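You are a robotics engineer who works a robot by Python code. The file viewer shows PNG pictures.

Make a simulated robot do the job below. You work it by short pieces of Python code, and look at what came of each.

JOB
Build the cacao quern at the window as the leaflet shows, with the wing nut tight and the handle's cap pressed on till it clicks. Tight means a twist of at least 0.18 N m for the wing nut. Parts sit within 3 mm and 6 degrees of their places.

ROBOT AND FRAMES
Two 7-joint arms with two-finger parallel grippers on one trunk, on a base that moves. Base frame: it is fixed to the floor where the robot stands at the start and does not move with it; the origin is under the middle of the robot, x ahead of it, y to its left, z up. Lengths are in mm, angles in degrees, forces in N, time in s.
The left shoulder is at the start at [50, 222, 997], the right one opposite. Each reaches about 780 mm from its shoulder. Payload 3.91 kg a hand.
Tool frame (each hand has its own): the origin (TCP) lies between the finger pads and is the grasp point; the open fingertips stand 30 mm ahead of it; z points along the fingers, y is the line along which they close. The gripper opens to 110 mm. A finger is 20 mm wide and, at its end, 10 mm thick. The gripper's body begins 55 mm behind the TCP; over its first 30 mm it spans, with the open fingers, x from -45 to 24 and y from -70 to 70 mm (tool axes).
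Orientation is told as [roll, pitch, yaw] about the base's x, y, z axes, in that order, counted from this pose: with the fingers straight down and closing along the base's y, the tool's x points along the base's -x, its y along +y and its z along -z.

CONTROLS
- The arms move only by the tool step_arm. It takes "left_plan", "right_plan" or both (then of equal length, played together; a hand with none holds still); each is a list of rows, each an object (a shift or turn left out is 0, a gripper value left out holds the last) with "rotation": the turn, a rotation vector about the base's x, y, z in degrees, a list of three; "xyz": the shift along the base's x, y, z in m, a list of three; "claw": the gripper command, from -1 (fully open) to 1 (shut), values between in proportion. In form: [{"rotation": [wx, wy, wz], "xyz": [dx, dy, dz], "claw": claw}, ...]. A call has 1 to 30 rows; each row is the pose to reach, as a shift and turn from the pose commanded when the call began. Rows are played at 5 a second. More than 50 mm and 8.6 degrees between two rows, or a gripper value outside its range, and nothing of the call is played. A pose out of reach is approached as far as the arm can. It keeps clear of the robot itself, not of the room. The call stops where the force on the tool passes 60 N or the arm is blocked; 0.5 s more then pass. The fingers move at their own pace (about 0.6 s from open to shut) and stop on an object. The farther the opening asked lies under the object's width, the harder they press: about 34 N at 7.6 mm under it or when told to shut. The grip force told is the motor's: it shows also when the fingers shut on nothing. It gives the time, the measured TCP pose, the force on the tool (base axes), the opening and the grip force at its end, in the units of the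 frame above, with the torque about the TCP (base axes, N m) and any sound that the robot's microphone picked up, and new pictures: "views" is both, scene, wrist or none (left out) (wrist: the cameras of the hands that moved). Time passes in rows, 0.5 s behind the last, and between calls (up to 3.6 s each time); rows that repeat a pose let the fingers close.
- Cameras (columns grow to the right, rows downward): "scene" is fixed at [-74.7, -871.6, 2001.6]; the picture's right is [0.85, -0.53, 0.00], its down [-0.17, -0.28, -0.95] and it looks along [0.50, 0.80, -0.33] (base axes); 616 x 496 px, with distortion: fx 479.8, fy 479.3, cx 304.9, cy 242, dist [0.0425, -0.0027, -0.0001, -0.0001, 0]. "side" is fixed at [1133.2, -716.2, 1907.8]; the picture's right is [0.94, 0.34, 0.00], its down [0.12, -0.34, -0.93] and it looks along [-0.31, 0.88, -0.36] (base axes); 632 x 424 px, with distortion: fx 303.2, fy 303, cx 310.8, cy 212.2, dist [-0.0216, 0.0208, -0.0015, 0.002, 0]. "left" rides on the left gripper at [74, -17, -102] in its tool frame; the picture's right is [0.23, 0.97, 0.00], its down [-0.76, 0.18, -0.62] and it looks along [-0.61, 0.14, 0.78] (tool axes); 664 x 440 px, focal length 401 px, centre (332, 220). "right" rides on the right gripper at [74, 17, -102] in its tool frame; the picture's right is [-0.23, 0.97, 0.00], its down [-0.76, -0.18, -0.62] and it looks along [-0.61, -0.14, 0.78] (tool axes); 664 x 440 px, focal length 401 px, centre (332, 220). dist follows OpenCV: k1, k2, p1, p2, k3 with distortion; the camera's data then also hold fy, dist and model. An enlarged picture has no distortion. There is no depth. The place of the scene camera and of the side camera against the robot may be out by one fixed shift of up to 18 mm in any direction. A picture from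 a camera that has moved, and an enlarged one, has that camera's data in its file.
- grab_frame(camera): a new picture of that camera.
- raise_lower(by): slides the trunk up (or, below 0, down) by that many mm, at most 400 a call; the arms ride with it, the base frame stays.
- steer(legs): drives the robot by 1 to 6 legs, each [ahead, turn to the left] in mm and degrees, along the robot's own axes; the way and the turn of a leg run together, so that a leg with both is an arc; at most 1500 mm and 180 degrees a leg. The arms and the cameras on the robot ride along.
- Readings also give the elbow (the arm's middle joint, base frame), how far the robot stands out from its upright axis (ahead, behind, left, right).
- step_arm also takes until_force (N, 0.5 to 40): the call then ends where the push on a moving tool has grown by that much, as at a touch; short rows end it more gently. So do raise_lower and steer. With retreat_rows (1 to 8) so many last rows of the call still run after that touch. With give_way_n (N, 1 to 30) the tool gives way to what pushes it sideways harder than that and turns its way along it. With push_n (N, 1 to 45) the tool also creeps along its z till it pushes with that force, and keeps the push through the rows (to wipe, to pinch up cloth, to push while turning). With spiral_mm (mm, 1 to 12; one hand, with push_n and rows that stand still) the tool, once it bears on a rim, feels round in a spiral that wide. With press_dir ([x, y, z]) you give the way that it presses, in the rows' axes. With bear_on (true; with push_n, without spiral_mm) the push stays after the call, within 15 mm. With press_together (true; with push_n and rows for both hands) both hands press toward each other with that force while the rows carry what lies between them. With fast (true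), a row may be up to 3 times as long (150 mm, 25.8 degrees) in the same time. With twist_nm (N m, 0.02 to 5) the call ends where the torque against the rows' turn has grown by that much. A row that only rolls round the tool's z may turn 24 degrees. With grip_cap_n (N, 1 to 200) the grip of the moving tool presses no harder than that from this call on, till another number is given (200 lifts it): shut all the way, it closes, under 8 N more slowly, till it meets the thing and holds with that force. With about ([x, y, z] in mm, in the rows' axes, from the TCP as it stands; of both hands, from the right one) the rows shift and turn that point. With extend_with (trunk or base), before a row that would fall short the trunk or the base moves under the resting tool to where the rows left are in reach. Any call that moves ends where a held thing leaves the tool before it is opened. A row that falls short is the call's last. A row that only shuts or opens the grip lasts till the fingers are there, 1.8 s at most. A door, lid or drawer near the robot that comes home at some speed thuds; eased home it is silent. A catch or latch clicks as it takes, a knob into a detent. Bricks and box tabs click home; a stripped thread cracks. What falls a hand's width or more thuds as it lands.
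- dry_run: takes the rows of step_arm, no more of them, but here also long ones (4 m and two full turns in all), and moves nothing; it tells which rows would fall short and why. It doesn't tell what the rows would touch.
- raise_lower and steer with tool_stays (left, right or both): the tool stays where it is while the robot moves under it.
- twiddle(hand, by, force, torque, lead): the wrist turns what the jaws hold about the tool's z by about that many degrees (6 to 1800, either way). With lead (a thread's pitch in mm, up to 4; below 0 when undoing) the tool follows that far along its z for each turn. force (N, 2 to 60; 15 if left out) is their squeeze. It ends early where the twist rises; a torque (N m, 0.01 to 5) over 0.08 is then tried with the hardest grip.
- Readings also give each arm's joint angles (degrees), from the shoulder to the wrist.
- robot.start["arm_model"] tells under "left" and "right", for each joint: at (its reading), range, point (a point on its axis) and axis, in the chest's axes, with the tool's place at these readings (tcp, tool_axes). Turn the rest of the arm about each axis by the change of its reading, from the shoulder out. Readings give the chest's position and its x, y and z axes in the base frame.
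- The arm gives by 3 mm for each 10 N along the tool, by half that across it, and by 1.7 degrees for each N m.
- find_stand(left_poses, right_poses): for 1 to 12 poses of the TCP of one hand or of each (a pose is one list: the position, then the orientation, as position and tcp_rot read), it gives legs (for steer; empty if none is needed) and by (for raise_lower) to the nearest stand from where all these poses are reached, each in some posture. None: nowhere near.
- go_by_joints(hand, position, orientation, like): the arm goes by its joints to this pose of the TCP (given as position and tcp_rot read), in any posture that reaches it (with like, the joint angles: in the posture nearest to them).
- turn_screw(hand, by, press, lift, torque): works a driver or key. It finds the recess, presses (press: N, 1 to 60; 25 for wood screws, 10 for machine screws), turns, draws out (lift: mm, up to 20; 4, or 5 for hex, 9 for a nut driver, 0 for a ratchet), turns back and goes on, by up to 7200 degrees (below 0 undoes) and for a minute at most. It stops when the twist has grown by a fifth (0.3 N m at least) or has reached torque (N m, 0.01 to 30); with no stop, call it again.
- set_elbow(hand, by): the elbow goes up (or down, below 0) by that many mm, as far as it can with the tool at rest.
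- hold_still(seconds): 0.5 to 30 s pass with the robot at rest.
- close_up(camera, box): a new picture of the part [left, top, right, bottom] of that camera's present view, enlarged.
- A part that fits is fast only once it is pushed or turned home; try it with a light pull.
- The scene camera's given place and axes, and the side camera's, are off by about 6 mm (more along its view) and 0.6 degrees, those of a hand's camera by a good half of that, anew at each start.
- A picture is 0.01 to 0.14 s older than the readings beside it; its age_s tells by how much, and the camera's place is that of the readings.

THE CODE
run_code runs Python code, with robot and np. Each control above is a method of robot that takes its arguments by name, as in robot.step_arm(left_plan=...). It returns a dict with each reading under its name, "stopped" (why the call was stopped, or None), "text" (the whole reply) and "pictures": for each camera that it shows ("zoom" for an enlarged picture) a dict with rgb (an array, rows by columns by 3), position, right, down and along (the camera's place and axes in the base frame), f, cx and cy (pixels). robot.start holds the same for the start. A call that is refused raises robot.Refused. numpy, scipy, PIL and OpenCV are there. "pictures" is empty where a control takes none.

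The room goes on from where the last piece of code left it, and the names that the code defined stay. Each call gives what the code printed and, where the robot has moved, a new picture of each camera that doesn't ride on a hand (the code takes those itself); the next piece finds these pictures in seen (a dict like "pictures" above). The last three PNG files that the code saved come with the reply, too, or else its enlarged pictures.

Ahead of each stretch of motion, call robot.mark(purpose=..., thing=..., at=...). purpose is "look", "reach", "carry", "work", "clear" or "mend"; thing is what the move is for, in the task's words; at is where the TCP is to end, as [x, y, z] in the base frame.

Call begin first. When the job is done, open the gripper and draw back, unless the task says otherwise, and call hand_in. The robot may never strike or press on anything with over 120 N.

Request:
begin()

```text
The code runs in /workdir/runs/start0.
clock: 0.0
left_position: [293.5, 277.6, 1196.4]
left_tcp_rot: [-0.1, 0.0, 0.0]
left_ft_force: [-0.2, 0.1, -0.1]
left_wrist_torque: [0.0, 0.0, 0.0]
left_width: 110.3
left_grasp_force: 0.1
left_joint angles: [0.6, 145.0, 35.4, 84.0, -30.6, 115.2, -152.9]
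left_elbow: [60.8, 381.4, 1249.1]
right_position: [401.7, -29.5, 1167.8]
right_tcp_rot: [0.0, 0.0, 0.0]
right_ft_force: [-0.1, -0.8, -0.3]
right_wrist_torque: [-0.01, -0.02, 0.04]
right_width: 110.1
right_grasp_force: 0.0
right_joint angles: [139.7, 5.3, -98.4, 54.1, -46.0, 115.2, -124.8]
right_elbow: [242.9, -229.4, 1222.7]
trunk travel left (down, up): [-239.0, 243.0]
robot x, y, heading: [2.6, -0.8, -0.2]
stands out: [450.0, 293.0, 457.0, 298.0]
chest position: [-0.3, -0.1, 996.8]
chest axes: [[1.0, 0.0, 0.0], [0.0, 1.0, 0.0], [0.0, 0.0, 1.0]]
at 0 s; pictures: scene, side
```

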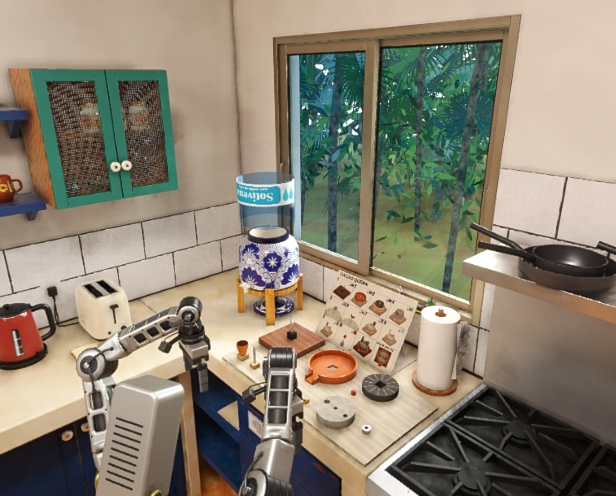

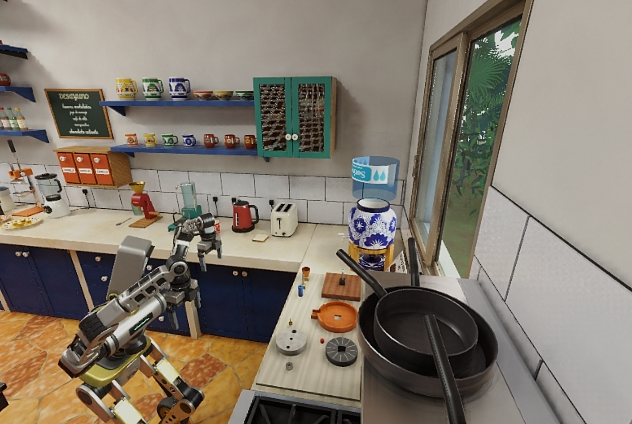

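```python
import PIL.Image as I, cv2
def sv(p,name):
    I.fromarray(np.asarray(p['rgb']).astype(np.uint8)).save(name)
r=robot.close_up(camera='scene',box=[310,262,425,382]); z1=r['pictures']['zoom']; sv(z1,'a.png')
print({k:v for k,v in z1.items() if k!='rgb'}, z1['rgb'].shape)
r=robot.close_up(camera='scene',box=[220,310,420,450]); z2=r['pictures']['zoom']; sv(z2,'b.png')
r=robot.close_up(camera='side',box=[260,255,380,385]); z3=r['pictures']['zoom']; sv(z3,'c.png')
print(robot.start.keys())
print(robot.start['arm_model'])
```

```text
{'position': array([ -74.7, -871.6, 2001.6]), 'right': array([ 0.8467, -0.5321,  0.    ]), 'down': array([-0.1738, -0.2765, -0.9452]), 'along': array([ 0.503 ,  0.8003, -0.3265]), 'f': 2006.3, 'cx': 46.8, 'cy': -83.6, 'age_s': 0.108} (500, 616, 3)
dict_keys(['stopped', 'text', 'clock', 'left_position', 'left_tcp_rot', 'left_ft_force', 'left_wrist_torque', 'left_width', 'left_grasp_force', 'left_joint angles', 'left_elbow', 'right_position', 'right_tcp_rot', 'right_ft_force', 'right_wrist_torque', 'right_width', 'right_grasp_force', 'right_joint angles', 'right_elbow', 'trunk travel left (down, up)', 'robot x, y, heading', 'stands out', 'chest position', 'chest axes', 'pictures', 'arm_model'])
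{'left': {'at': [0.65, 145.01, 35.45, 84.01, -30.58, 115.16, -152.85], 'range': [[-66.0, 170.0], [-23.0, 147.0], [-147.0, 147.0], [2.0, 144.0], [-164.0, 164.0], [-115.0, 115.0], [-172.0, 172.0]], 'point': [[50.0, 157.8, 0.0], [50.0, 222.2, 0.0], [49.2, 273.4, 73.1], [63.5, 383.4, 250.6], [135.8, 357.7, 305.4], [293.5, 276.9, 388.7], [293.6, 276.9, 333.7]], 'axis': [[0.0, -1.0, 0.0], [0.9999, 0.0, 0.0113], [0.0093, -0.5734, -0.8192], [0.5852, 0.6674, -0.4605], [-0.8054, 0.4128, -0.4253], [0.4561, 0.8899, -0.0001], [-0.0001, 0.0001, 1.0]], 'slides': [False, False, False, False, False, False, False], 'tcp': [293.6, 276.9, 198.7], 'tool_axes': [[-1.0, -0.0002, -0.0001], [-0.0002, 1.0, -0.0001], [0.0001, -0.0001, -1.0]]}, 'right': {'at': [139.67, 5.33, -98.43, 54.05, -45.96, 115.16, -124.81], 'range': [[-66.0, 170.0], [-23.0, 147.0], [-147.0, 147.0], [2.0, 144.0], [-164.0, 164.0], [-115.0, 115.0], [-172.0, 172.0]], 'point': [[50.0, -157.8, 0.0], [50.0, -222.2, 0.0], [107.5, -230.5, 67.8], [245.2, -230.2, 225.4], [301.3, -174.8, 277.2], [402.5, -29.3, 360.5], [402.5, -29.3, 305.5]], 'axis': [[0.0, -1.0, 0.0], [0.7623, 0.0, -0.6472], [0.6444, -0.0929, 0.759], [-0.7453, 0.1459, 0.6506], [0.5169, 0.7429, 0.4254], [-0.8209, 0.5711, 0.0001], [0.0001, 0.0003, -1.0]], 'slides': [False, False, False, False, False, False, False], 'tcp': [402.5, -29.2, 170.5], 'tool_axes': [[-1.0, 0.0002, -0.0001], [0.0002, 1.0, 0.0003], [0.0001, 0.0003, -1.0]]}}
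at 0 s; pictures: a.png, b.png, c.png
```

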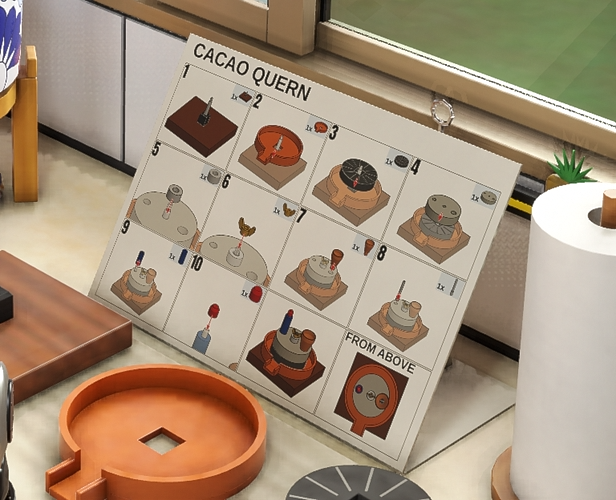

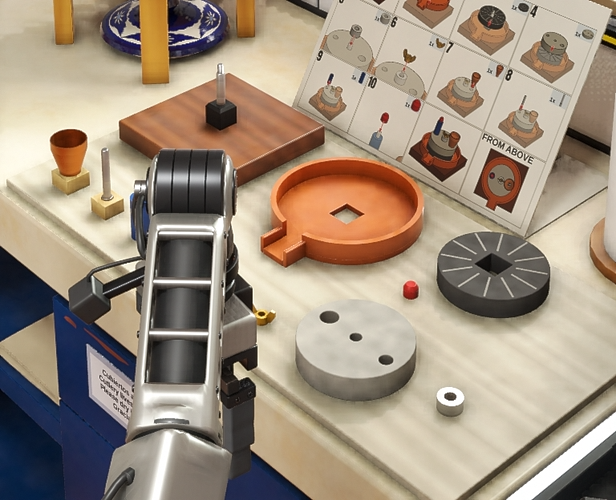

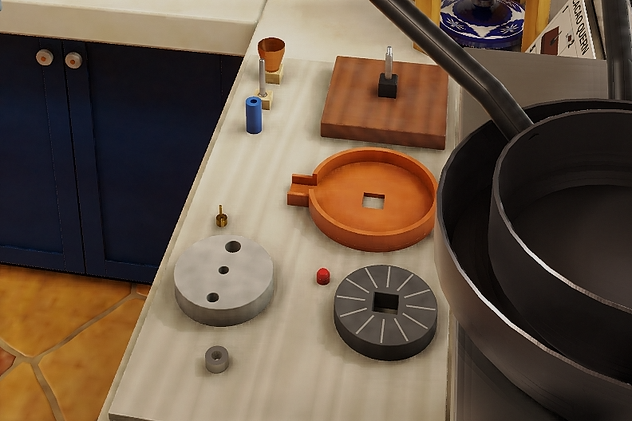

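```python
def zoom(cam,box,name=None,up=1):
    r=robot.close_up(camera=cam,box=box); z=r['pictures']['zoom']
    if name:
        im=I.fromarray(np.asarray(z['rgb']).astype(np.uint8))
        if up!=1: im=im.resize((int(im.width*up),int(im.height*up)),I.LANCZOS)
        im.save(name)
    return z
za=zoom('scene',[325,272,385,322],'a.png',1.6)
zb=zoom('scene',[360,290,420,340],'b.png',1.6)
zc=zoom('scene',[335,320,405,378],'c.png',1.6)
```

```text
at 0 s; pictures: a.png, b.png, c.png
```

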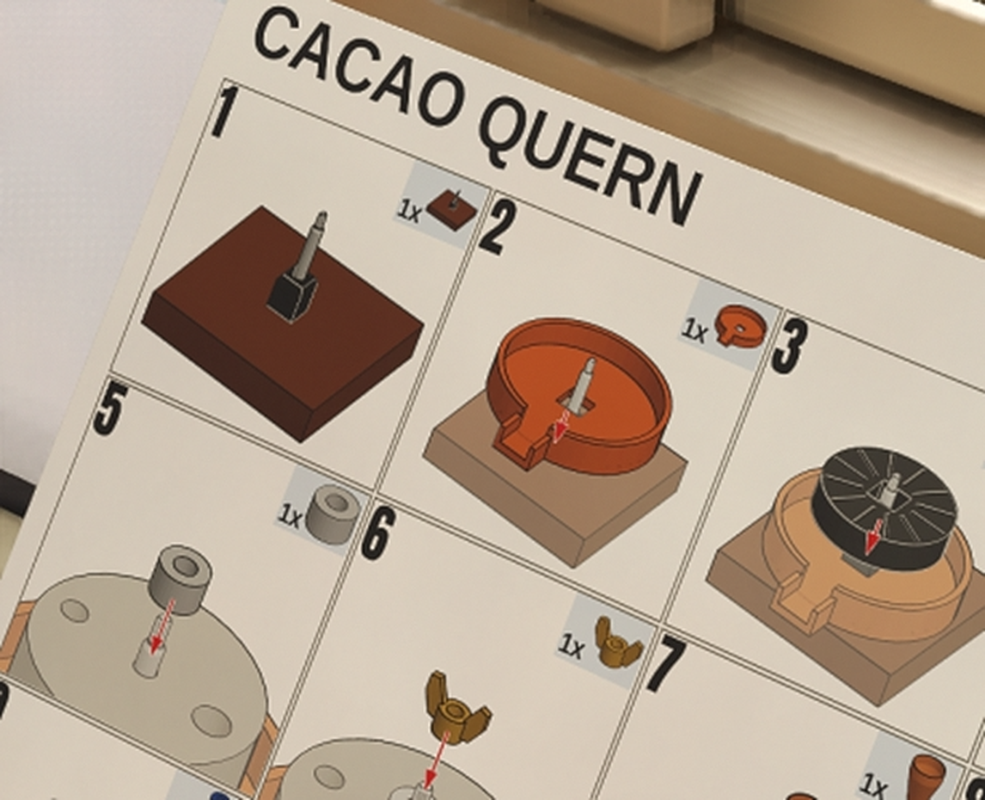

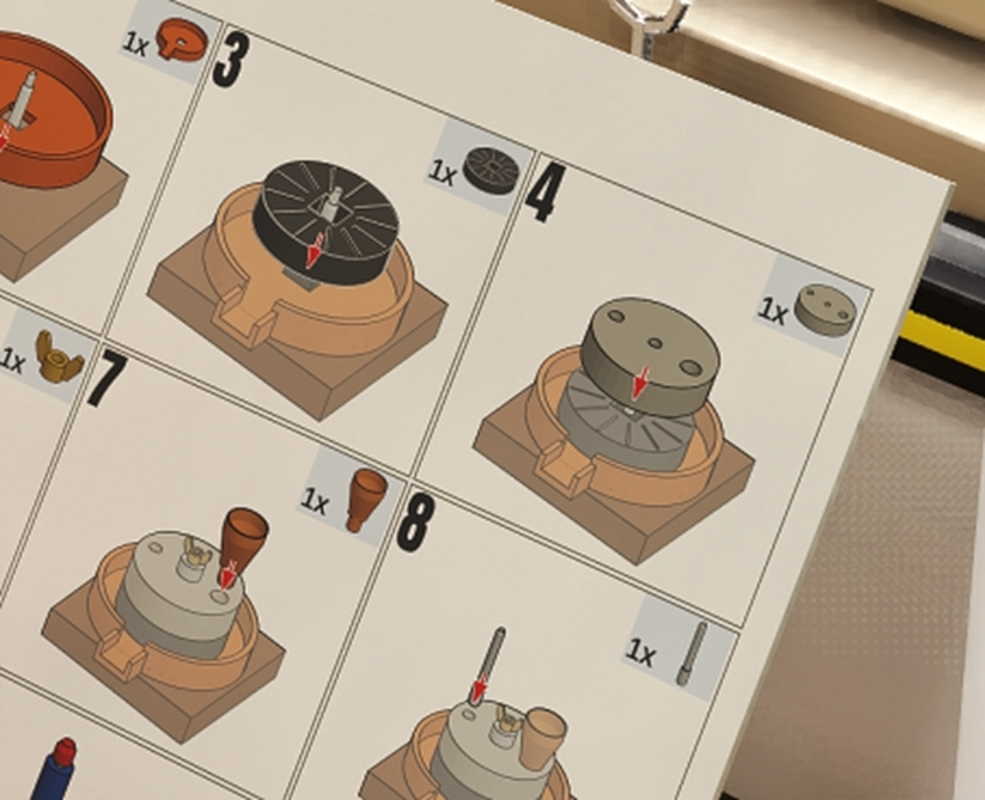

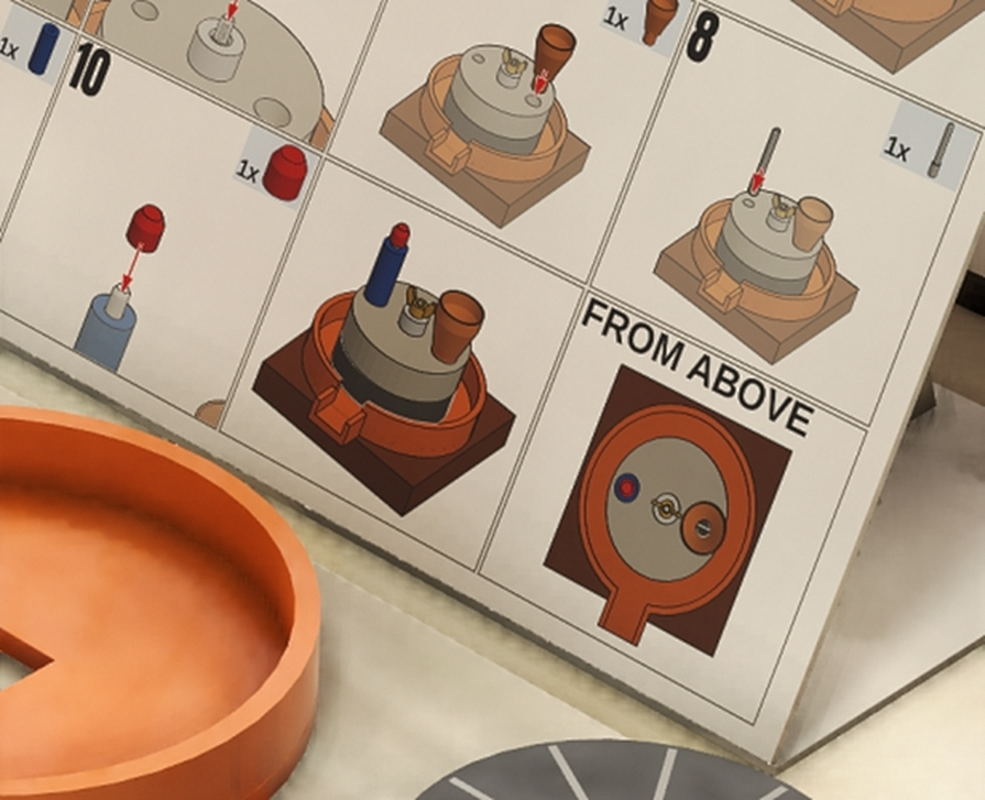

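```python
za=zoom('scene',[312,295,372,345],'a.png',1.6)
zb=zoom('scene',[370,338,410,372],'b.png',1.4)
zc=zoom('scene',[225,318,305,378],'c.png',1.6)
```

```text
at 0 s; pictures: a.png, b.png, c.png
```

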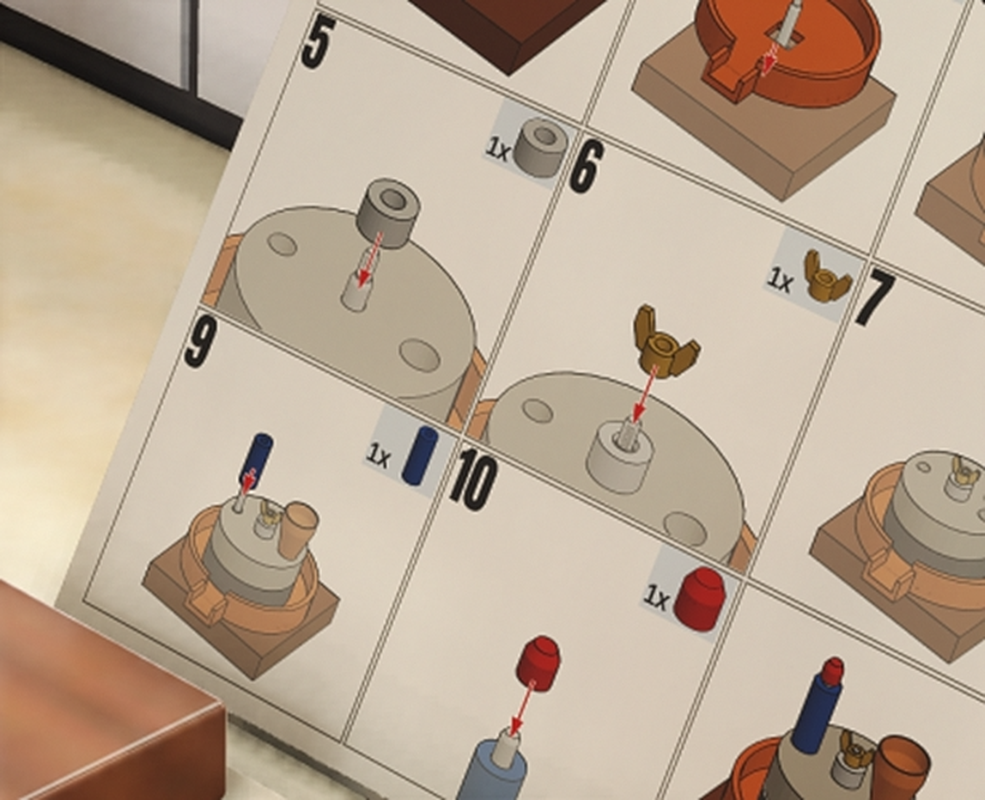

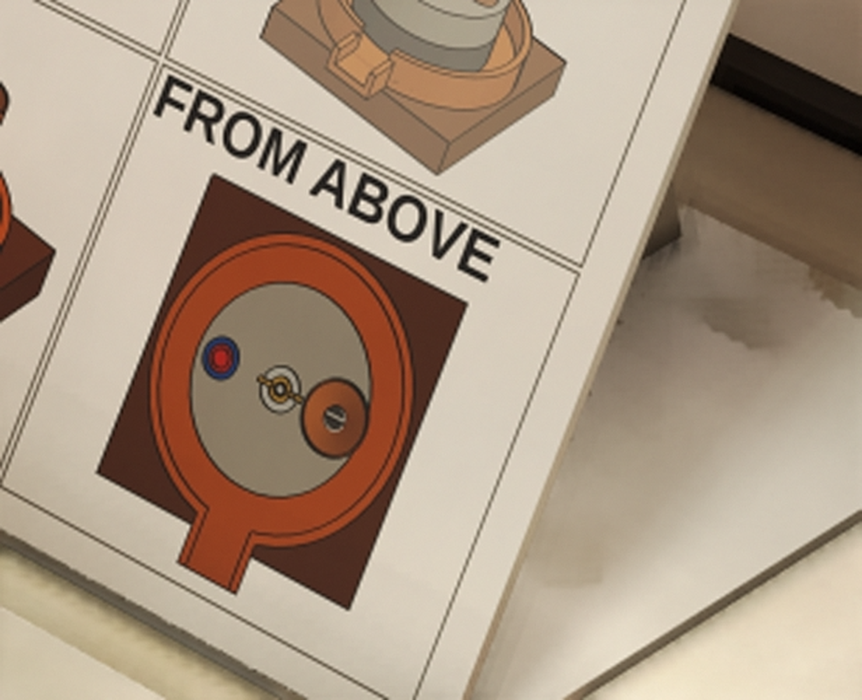

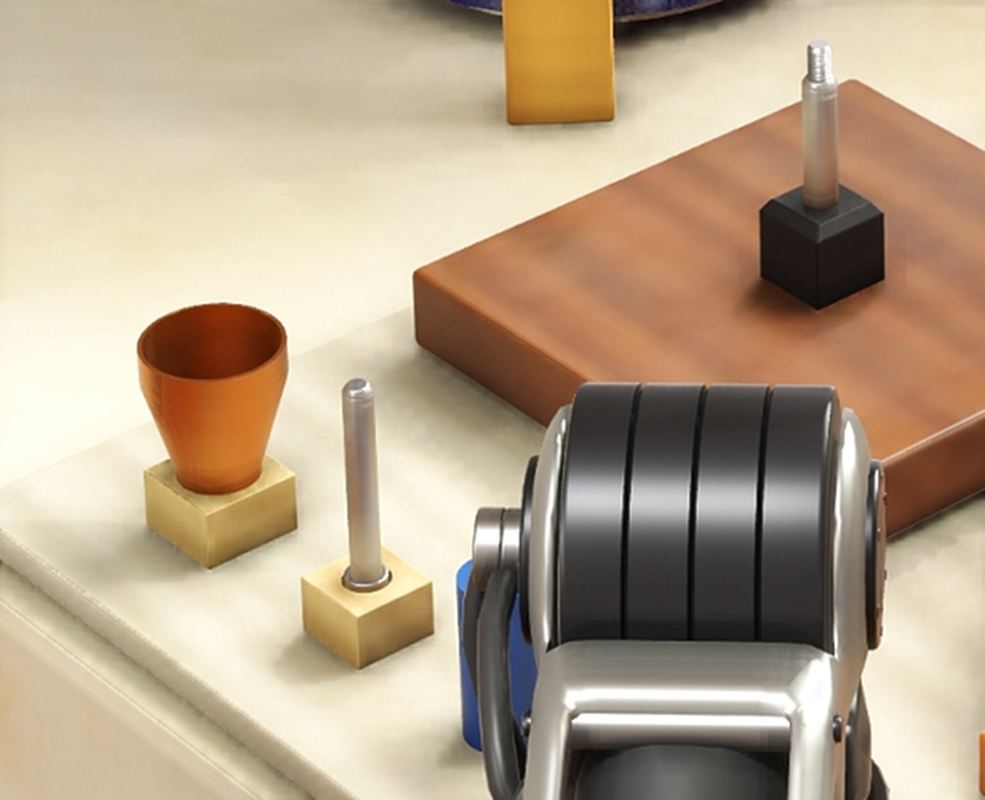

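```python
zs1=zoom('side',[290,260,366,311],'a.png',1.6)
zs2=zoom('side',[300,295,376,346],'b.png',1.6)
zs3=zoom('side',[268,315,363,379],'c.png',1.6)
for z in (zs1,zs2,zs3): print({k:v for k,v in z.items() if k!='rgb'}, z['rgb'].shape)
```

```text
{'position': array([1133.2, -716.2, 1907.8]), 'right': array([0.9413, 0.3376, 0.    ]), 'down': array([ 0.122 , -0.3402, -0.9324]), 'along': array([-0.3148,  0.8777, -0.3614]), 'f': 2487.2, 'cx': 175.1, 'cy': -392.7, 'age_s': 0.092} (421, 632, 3)
{'position': array([1133.2, -716.2, 1907.8]), 'right': array([0.9413, 0.3376, 0.    ]), 'down': array([ 0.122 , -0.3402, -0.9324]), 'along': array([-0.3148,  0.8777, -0.3614]), 'f': 2475.5, 'cx': 93.9, 'cy': -678.4, 'age_s': 0.092} (421, 632, 3)
{'position': array([1133.2, -716.2, 1907.8]), 'right': array([0.9413, 0.3376, 0.    ]), 'down': array([ 0.122 , -0.3402, -0.9324]), 'along': array([-0.3148,  0.8777, -0.3614]), 'f': 1963.6, 'cx': 286.6, 'cy': -668.6, 'age_s': 0.092} (421, 632, 3)
at 0 s; pictures: a.png, b.png, c.png
```

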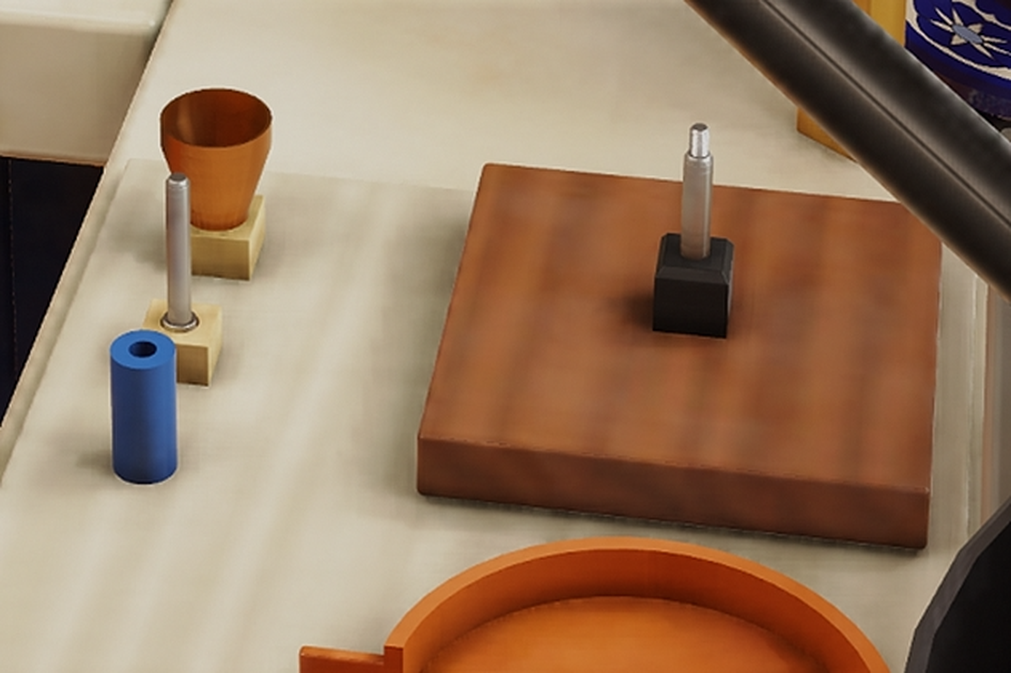

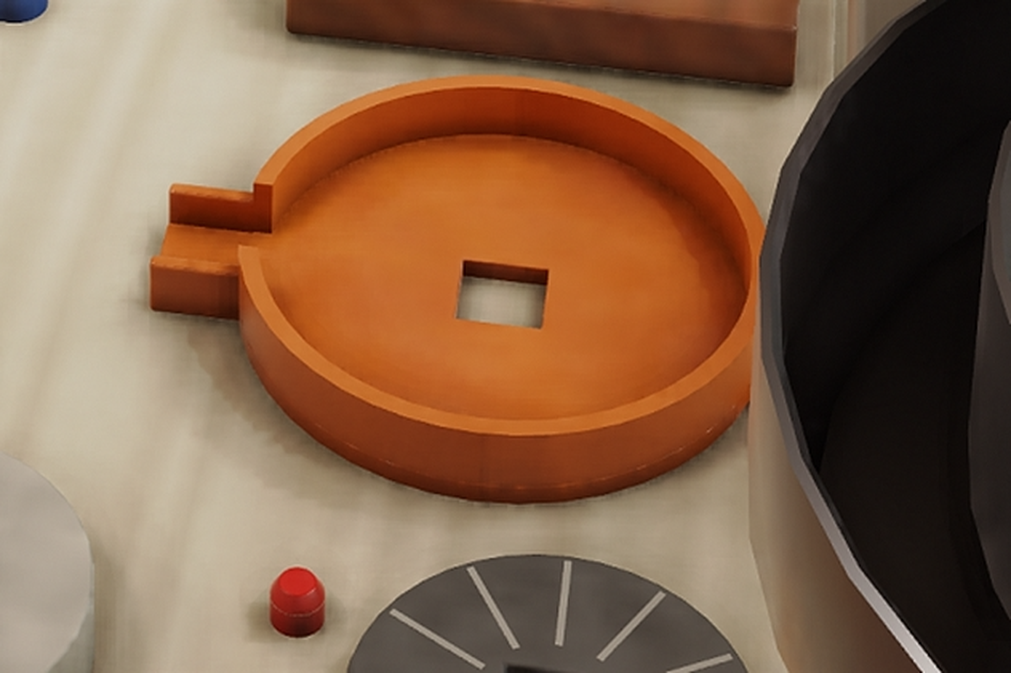

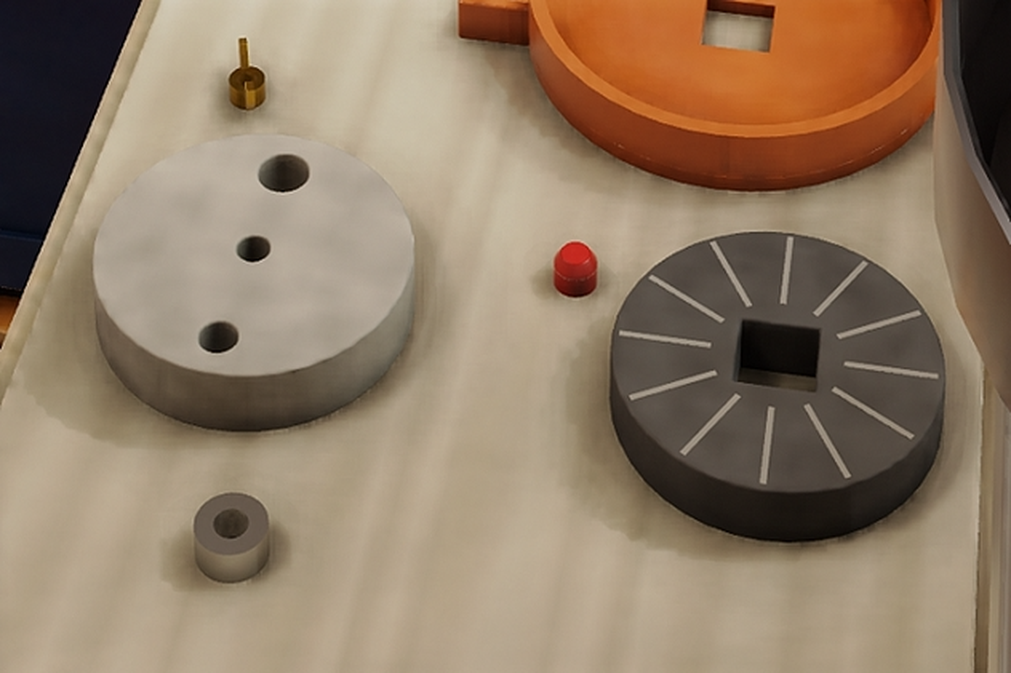

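```python
zc1=zoom('scene',[225,315,335,403],'a.png',1.6)
zc2=zoom('scene',[296,340,376,404],'b.png',1.6)
zc3=zoom('scene',[295,365,405,453],'c.png',1.6)
for z in (zc1,zc2,zc3): print({k:v for k,v in z.items() if k!='rgb'}, z['rgb'].shape)
```

```text
{'position': array([ -74.7, -871.6, 2001.6]), 'right': array([ 0.8467, -0.5321,  0.    ]), 'down': array([-0.1738, -0.2765, -0.9452]), 'along': array([ 0.503 ,  0.8003, -0.3265]), 'f': 2689.9, 'cx': 447.1, 'cy': -404.0, 'age_s': 0.108} (500, 616, 3)
{'position': array([ -74.7, -871.6, 2001.6]), 'right': array([ 0.8467, -0.5321,  0.    ]), 'down': array([-0.1738, -0.2765, -0.9452]), 'along': array([ 0.503 ,  0.8003, -0.3265]), 'f': 3705.1, 'cx': 68.2, 'cy': -750.9, 'age_s': 0.108} (500, 616, 3)
{'position': array([ -74.7, -871.6, 2001.6]), 'right': array([ 0.8467, -0.5321,  0.    ]), 'down': array([-0.1738, -0.2765, -0.9452]), 'along': array([ 0.503 ,  0.8003, -0.3265]), 'f': 2697.9, 'cx': 55.6, 'cy': -683.9, 'age_s': 0.108} (500, 616, 3)
at 0 s; pictures: a.png, b.png, c.png
```

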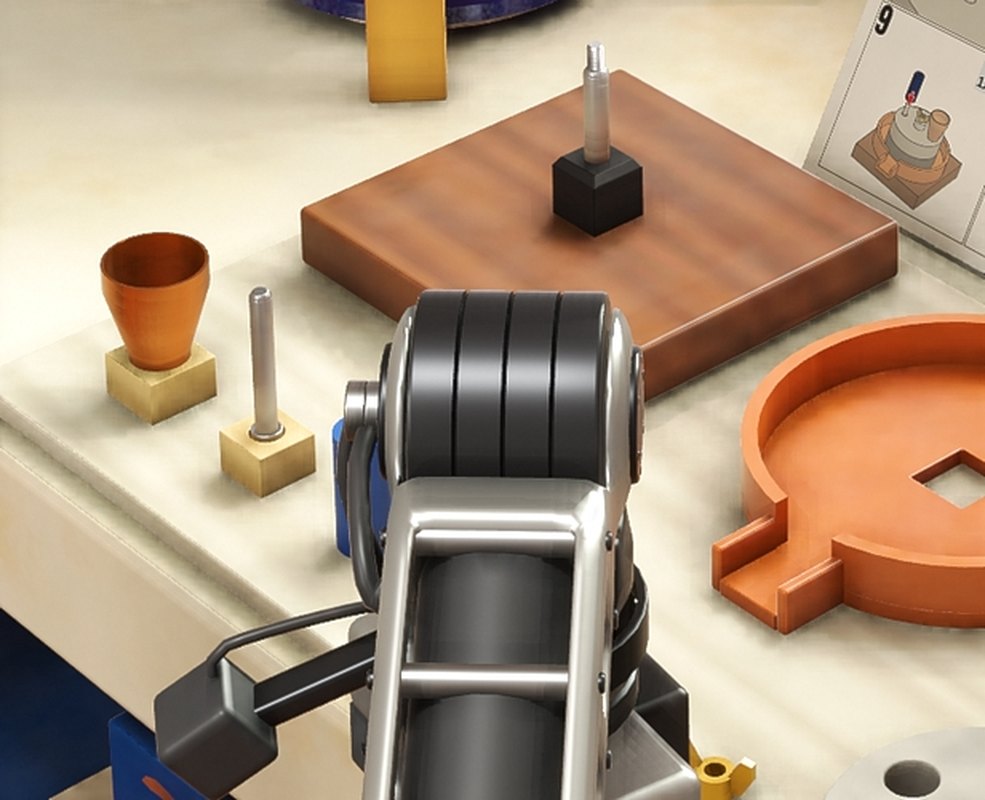

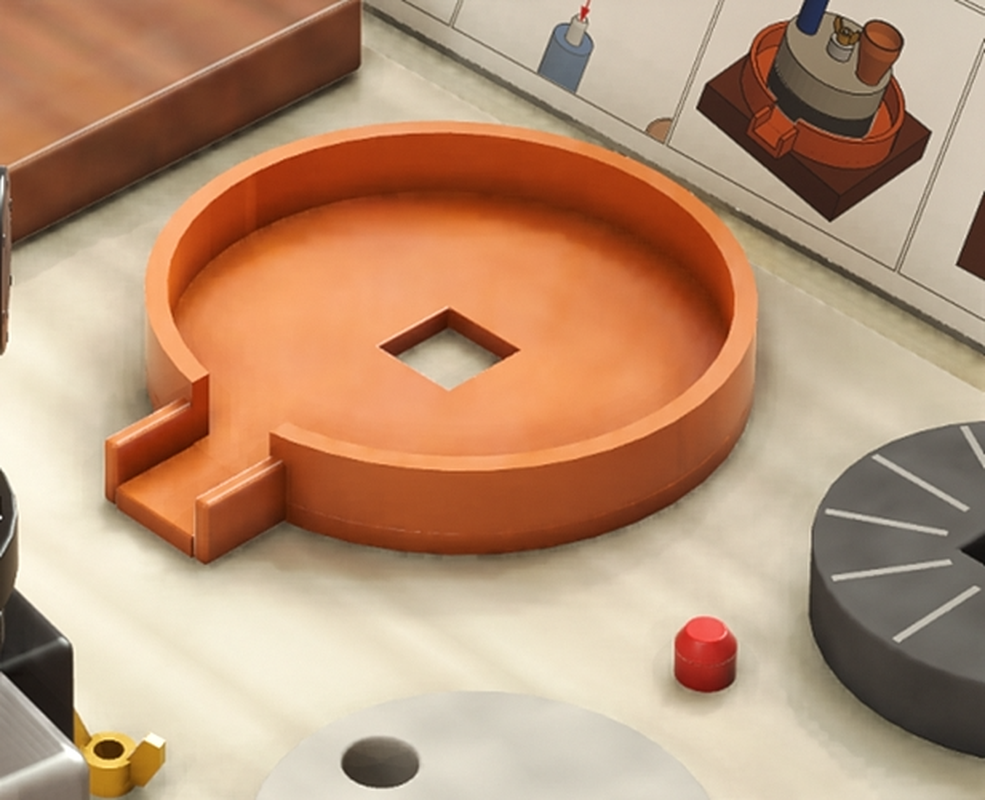

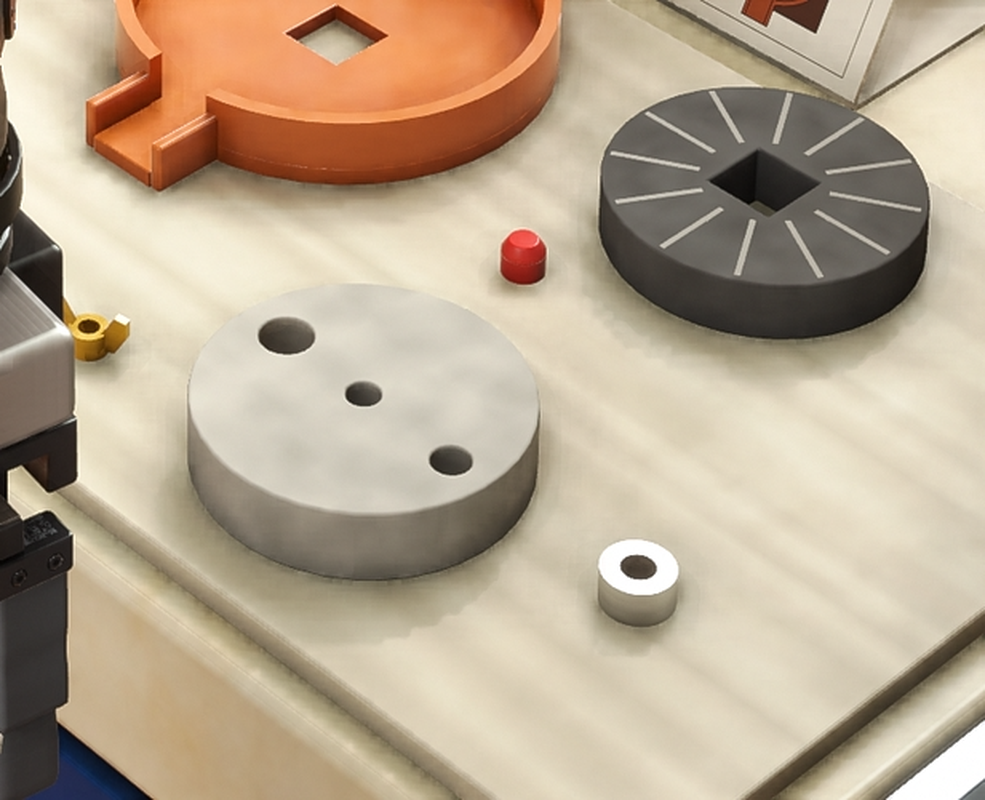

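```python
def ray(p,u,v,s=1.0):
    u=(u+0.5)/s-0.5 if s!=1 else u; v=(v+0.5)/s-0.5 if s!=1 else v
    d=np.array(p['along'])+np.array(p['right'])*(u-p['cx'])/p['f']+np.array(p['down'])*(v-p['cy'])/p['f']
    return np.array(p['position'],float), d/np.linalg.norm(d)
def tri(*rays):
    A=np.zeros((3,3));b=np.zeros(3)
    for o,d in rays:
        M=np.eye(3)-np.outer(d,d);A+=M;b+=M@o
    X=np.linalg.solve(A,b)
    return X,[float(np.linalg.norm(np.cross(X-o,d))) for o,d in rays]
def onz(r,z):
    o,d=r; return o+d*(z-o[2])/d[2]
def proj(p,X,s=1.0):
    q=np.array(X,float)-p['position']; w=q@p['along']
    u=p['cx']+p['f']*(q@p['right'])/w; v=p['cy']+p['f']*(q@p['down'])/w
    return np.array([(u+0.5)*s-0.5,(v+0.5)*s-0.5])
np.set_printoptions(precision=1,suppress=True,linewidth=160)
pts={
'spindle tip':((zc1,596,45),(zs1,699,127)),
'spindle shoulder':((zc1,596,71),(zs1,698,157)),
'block top':((zc1,597,160),(zs1,695,255)),
'block foot near -x -y':((zc1,597,236),(zs1,653,331)),
'block foot +x -y':((zc1,643,213),(zs1,727,338)),
'board -x+y top':((zc1,302,210),(zs1,484,164)),
'board +x-y top':((zc1,897,223),(zs1,930,489)),
'board +x-y bot':((zc1,897,274),(zs1,926,548)),
'hopper top':((zc1,155,260),(zs1,216,118)),
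'pin top':((zc1,260,291),(zs1,177,177)),
'pin foot':((zc1,266,431),(zs1,179,322)),
'pinblock top':((zc1,315,432),(zs1,209,348)),
'tray h1':((zc2,448,307),(zs2,549,269)),
'tray h2':((zc2,378,347),(zs2,463,260)),
'tray h3':((zc2,449,391),(zs2,456,319)),
'tray h4':((zc2,521,350),(zs2,543,329)),
'tray rim A':((zc2,209,375),(zs2,272,184)),
'tray rim B':((zc2,270,433),(zs2,256,247)),
'cap top':((zc2,706,629),(zs2,297,579)),
'bed h1':((zc3,757,149),(zs3,821,329)),
'bed h2':((zc3,708,181),(zs3,741,320)),
'bed h3':((zc3,769,216),(zs3,734,381)),
'bed h4':((zc3,821,182),(zs3,817,391)),
'run c':((zc3,363,393),(zs3,253,248)),
'run big':((zc3,286,335),(zs3,284,172)),
'run small':((zc3,451,460),(zs3,218,336)),
'spacer top':((zc3,638,567),(zs3,231,523)),
'nut top':((zc3,89,326),(zs3,247,77)),
}
P={}
for k,(a,b) in pts.items():
    X,e=tri(ray(*a,1.6),ray(*b,1.6)); P[k]=X; print(k,X,np.round(e,1))
r=robot.grab_frame(camera='right'); pr=r['pictures']['right']; sv(pr,'a.png')
r=robot.grab_frame(camera='left'); pl=r['pictures']['left']; sv(pl,'b.png')
print({k:v for k,v in pr.items() if k!='rgb'})
```

```text
spindle tip [ 822.5  655.8 1045.6] [6.9 6.9]
spindle shoulder [ 822.6  656.1 1031.7] [7.1 7.1]
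block top [823.  656.5 984.8] [7.1 7.1]
block foot near -x -y [811.3 637.1 957.9] [7.2 7.2]
block foot +x -y [840.7 644.3 957. ] [7.4 7.4]
board -x+y top [708.6 736.4 955.1] [6.5 6.5]
board +x-y top [937.9 575.6 955.6] [7.3 7.3]
board +x-y bot [938.  575.  928.6] [7.4 7.4]
hopper top [605.7 675.2 992.5] [6.2 6.2]
pin top [ 618.7  595.4 1013.7] [6.2 6.2]
pin foot [619.1 595.2 943.8] [6.5 6.5]
pinblock top [637.  583.4 943.3] [6.8 6.8]
tray h1 [875.9 434.5 933.5] [7.4 7.4]
tray h2 [845.1 428.9 933.1] [7.3 7.3]
tray h3 [850.9 398.6 932.4] [7.2 7.2]
tray h4 [881.7 403.2 933.4] [7.4 7.4]
tray rim A [774.8 418.5 954.8] [6.5 6.5]
tray rim B [778.1 389.9 949.6] [6.5 6.5]
cap top [837.9 252.3 941.5] [6.9 6.9]
bed h1 [944.6 236.9 951.6] [7.7 7.7]
bed h2 [913.7 230.6 951.8] [7.7 7.7]
bed h3 [919.2 199.8 952.2] [7.7 7.7]
bed h4 [950.6 205.1 952.9] [7.6 7.6]
run c [719.  195.6 955.5] [6.8 6.8]
run big [714.4 239.1 955. ] [6.7 6.7]
run small [724.4 148.4 955.7] [6.7 6.7]
spacer top [758.4  82.3 940.2] [6.8 6.8]
nut top [668.1 305.8 935.2] [6.3 6.3]
{'position': array([ 328.2,  -11.5, 1269.4]), 'right': array([0.2, 1. , 0. ]), 'down': array([ 0.8, -0.2,  0.6]), 'along': array([ 0.6, -0.1, -0.8]), 'f': 400.7, 'cx': 332.0, 'cy': 220.0, 'age_s': 0.102}
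at 0 s; pictures: a.png, b.png
```

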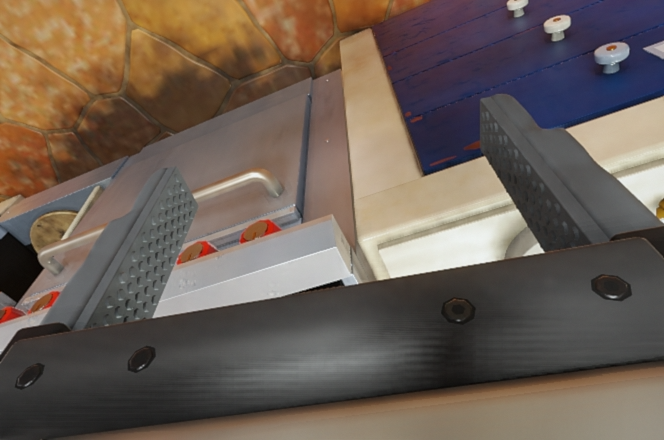

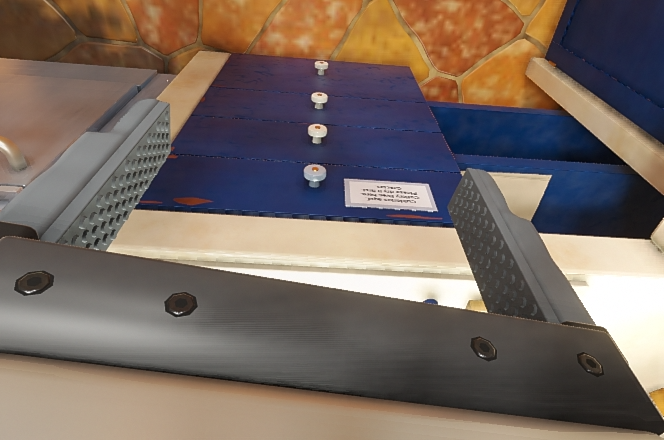

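```python
zr=zoom('side',[30,205,330,424],'a.png',1.7)
zq=zoom('scene',[100,290,400,496],'b.png',1.7)
zw=zoom('scene',[290,230,616,496],'c.png',1.7)
for z in (zr,zq,zw): print({k:v for k,v in z.items() if k!='rgb'}, z['rgb'].shape)
```

```text
{'position': array([1133.2, -716.2, 1907.8]), 'right': array([0.9, 0.3, 0. ]), 'down': array([ 0.1, -0.3, -0.9]), 'along': array([-0.3,  0.9, -0.4]), 'f': 577.2, 'cx': 567.3, 'cy': 13.5, 'age_s': 0.092} (421, 632, 3)
{'position': array([ -74.7, -871.6, 2001.6]), 'right': array([ 0.8, -0.5,  0. ]), 'down': array([-0.2, -0.3, -0.9]), 'along': array([ 0.5,  0.8, -0.3]), 'f': 991.1, 'cx': 419.8, 'cy': -22.6, 'age_s': 0.108} (500, 616, 3)
{'position': array([ -74.7, -871.6, 2001.6]), 'right': array([ 0.8, -0.5,  0. ]), 'down': array([-0.2, -0.3, -0.9]), 'along': array([ 0.5,  0.8, -0.3]), 'f': 911.6, 'cx': 31.3, 'cy': 22.8, 'age_s': 0.108} (500, 616, 3)
at 0 s; pictures: a.png, b.png, c.png
```

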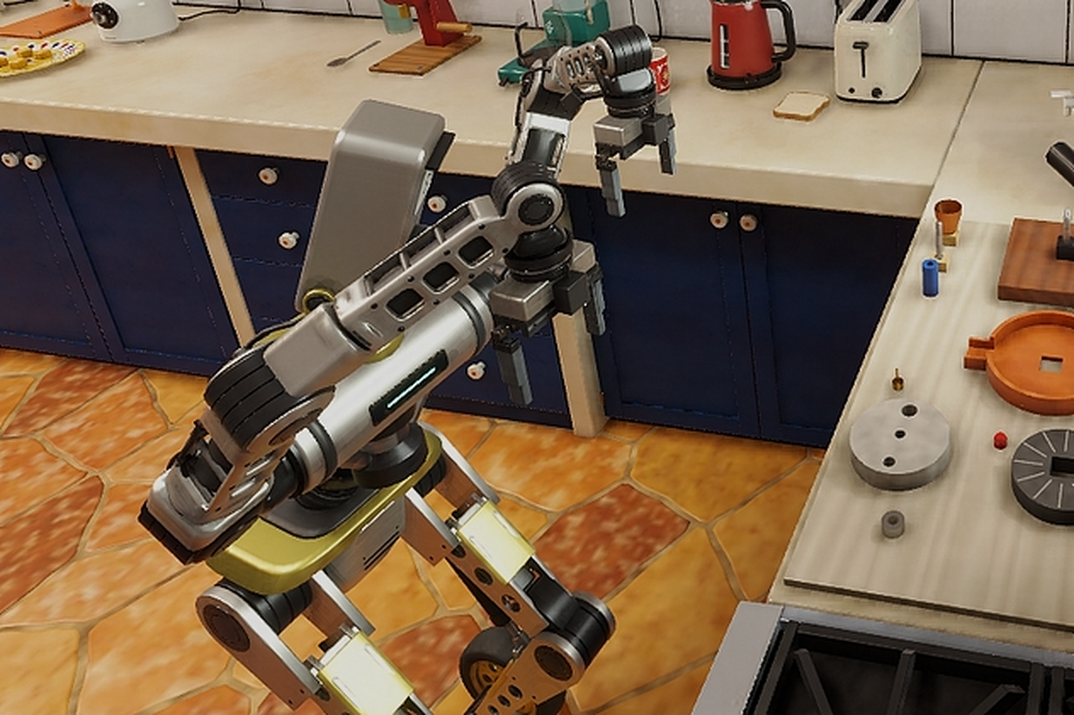

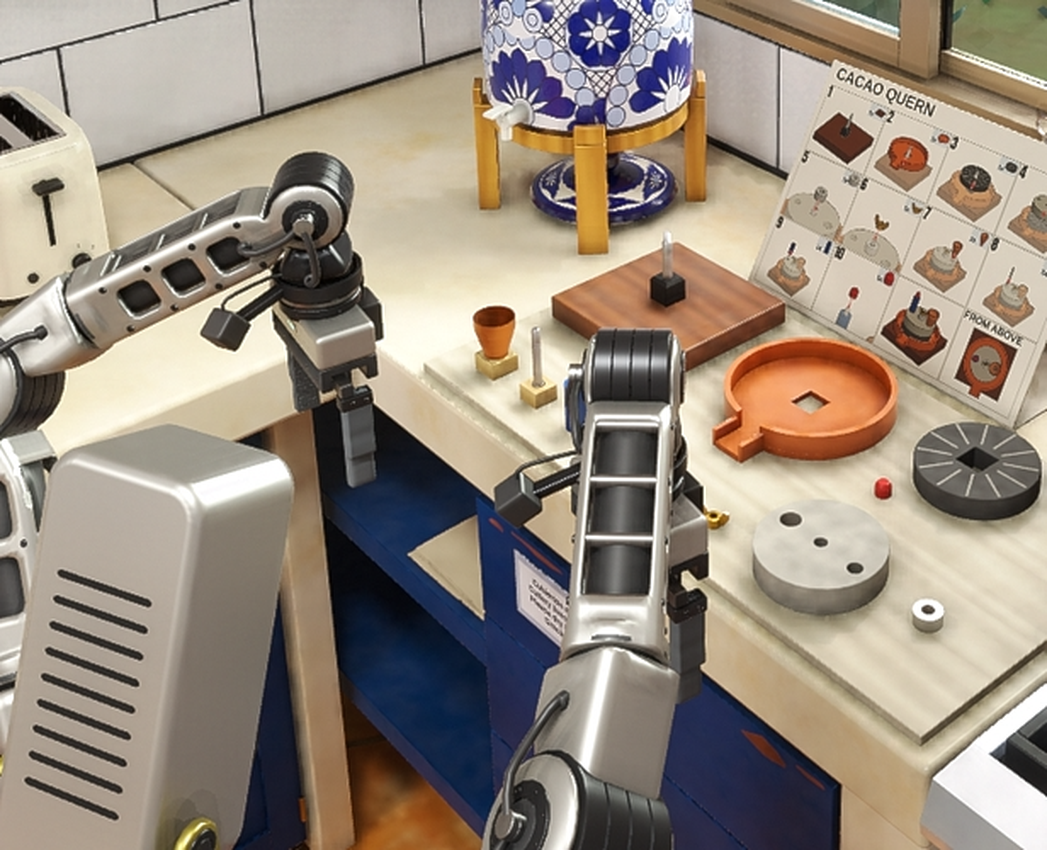

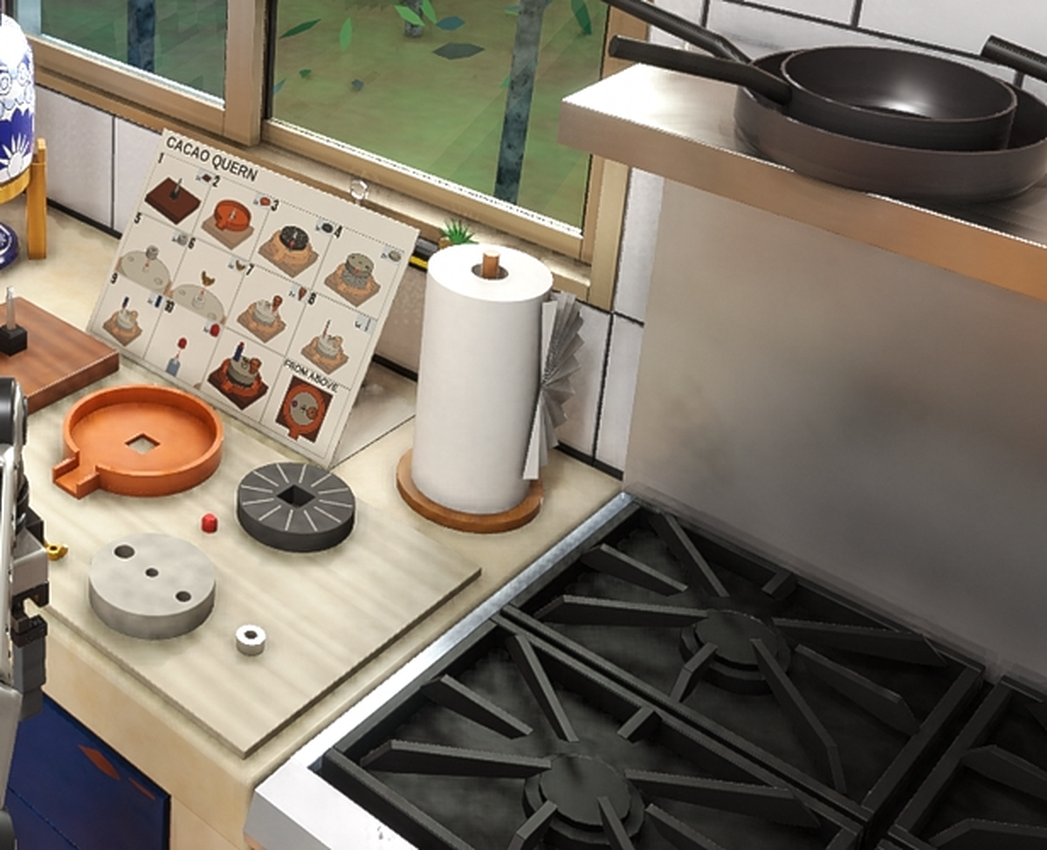

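```python
TH=np.radians(10.3)
def uv(X,th=None):
    th=TH if th is None else th
    c,s=np.cos(th),np.sin(th); return np.array([X[0]*c+X[1]*s,-X[0]*s+X[1]*c,X[2]])
def xy(U,th=None):
    th=TH if th is None else th
    c,s=np.cos(th),np.sin(th); return np.array([U[0]*c-U[1]*s,U[0]*s+U[1]*c,U[2]])
for k,X in P.items(): print(k,uv(X))
print('--')
def T(n,*a):
    X,e=tri(*[ray(*x) for x in a]); print(n,X,uv(X),np.round(e,1)); return X
T('mat front right',(zq,920,735,1.7),(zr,785,578,1.7))
T('counter inner corner',(zq,383,343,1.7),(zr,932,186,1.7))
for n,a in {'mat FL':(zq,424,366,1.7),'mat FR':(zw,245,750,1.7),'mat BR':(zw,481,569,1.7),'leaflet BR':(zw,331,467,1.7),'leaflet BL':(zw,85,335,1.7),'towel base':(zw,470,492,1.7),'leg':(zq,592,253,1.7),'leg2':(zq,489,208,1.7),'leg3':(zq,694,200,1.7)}.items():
    print(n,uv(onz(ray(*a),925)))
for n,a in {'counter edge':(zr,768,600,1.7),'left counter edge':(zr,100,105,1.7),'stove corner':(zr,737,602,1.7)}.items():
    print(n,uv(onz(ray(*a),918)))
for n,a in {'post foot':(zr,586,437,1.7),'door foot':(zr,760,442,1.7)}.items():
    print(n,uv(onz(ray(*a),0)))
T('knob1',(pl,315,172),(pr,611,53))
T('knob2',(pl,317,131),(pr,557,23))
T('drawer tl',(pl,168,211),(pr,421,175))
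s0=robot.start['pictures']
zz=zoom('side',[320,230,520,424],'a.png',1.7)
```

```text
spindle tip [ 926.5  498.2 1045.6]
spindle shoulder [ 926.6  498.4 1031.7]
block top [927.2 498.8 984.8]
block foot near -x -y [912.2 481.8 957.9]
block foot +x -y [942.3 483.6 957. ]
board -x+y top [828.8 597.8 955.1]
board +x-y top [1025.7  398.6  955.6]
board +x-y bot [1025.7  398.   928.6]
hopper top [716.7 556.  992.5]
pin top [ 715.2  475.2 1013.7]
pin foot [715.5 475.  943.8]
pinblock top [731.  460.1 943.3]
tray h1 [939.5 270.9 933.5]
tray h2 [908.1 270.9 933.1]
tray h3 [908.5 240.1 932.4]
tray h4 [939.6 239.1 933.4]
tray rim A [837.1 273.2 954.8]
tray rim B [835.3 244.5 949.6]
cap top [869.5  98.4 941.5]
bed h1 [971.7  64.2 951.6]
bed h2 [940.2  63.5 951.8]
bed h3 [940.1  32.2 952.2]
bed h4 [972.   31.8 952.9]
run c [742.4  63.8 955.5]
run big [745.6 107.5 955. ]
run small [739.3  16.5 955.7]
spacer top [760.9 -54.6 940.2]
nut top [712.  181.4 935.2]
--
mat front right [668.6 -19.  925.7] [ 654.4 -138.2  925.7] [6.6 6.6]
counter inner corner [517.9 809.8 929.4] [654.3 704.1 929.4] [5.3 5.3]
mat FL [662.2 626.8 925. ]
mat FR [ 660.2 -131.   925. ]
mat BR [1040.2 -133.4  925. ]
leaflet BR [1070.4   90.6  925. ]
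leaflet BL [1067.9  510.2  925. ]
towel base [1149.4  -48.1  925. ]
leg [971.9 704.8 925. ]
leg2 [946.2 899.5 925. ]
leg3 [1170.3  727.1  925. ]
counter edge [ 643.1 -169.9  918. ]
left counter edge [-1306.5   774.    918. ]
stove corner [ 610.1 -177.9  918. ]
post foot [-299.2  878.6   -0. ]
door foot [149.2 935.8   0. ]
knob1 [567.1 310.9 725. ] [613.5 204.4 725. ] [2.7 2.7]
knob2 [566.3 309.  570.7] [612.4 202.8 570.7] [4.7 4.7]
drawer tl [730.8  57.5 687.9] [729.3 -74.1 687.9] [9. 9.]
at 0 s; pictures: a.png
```

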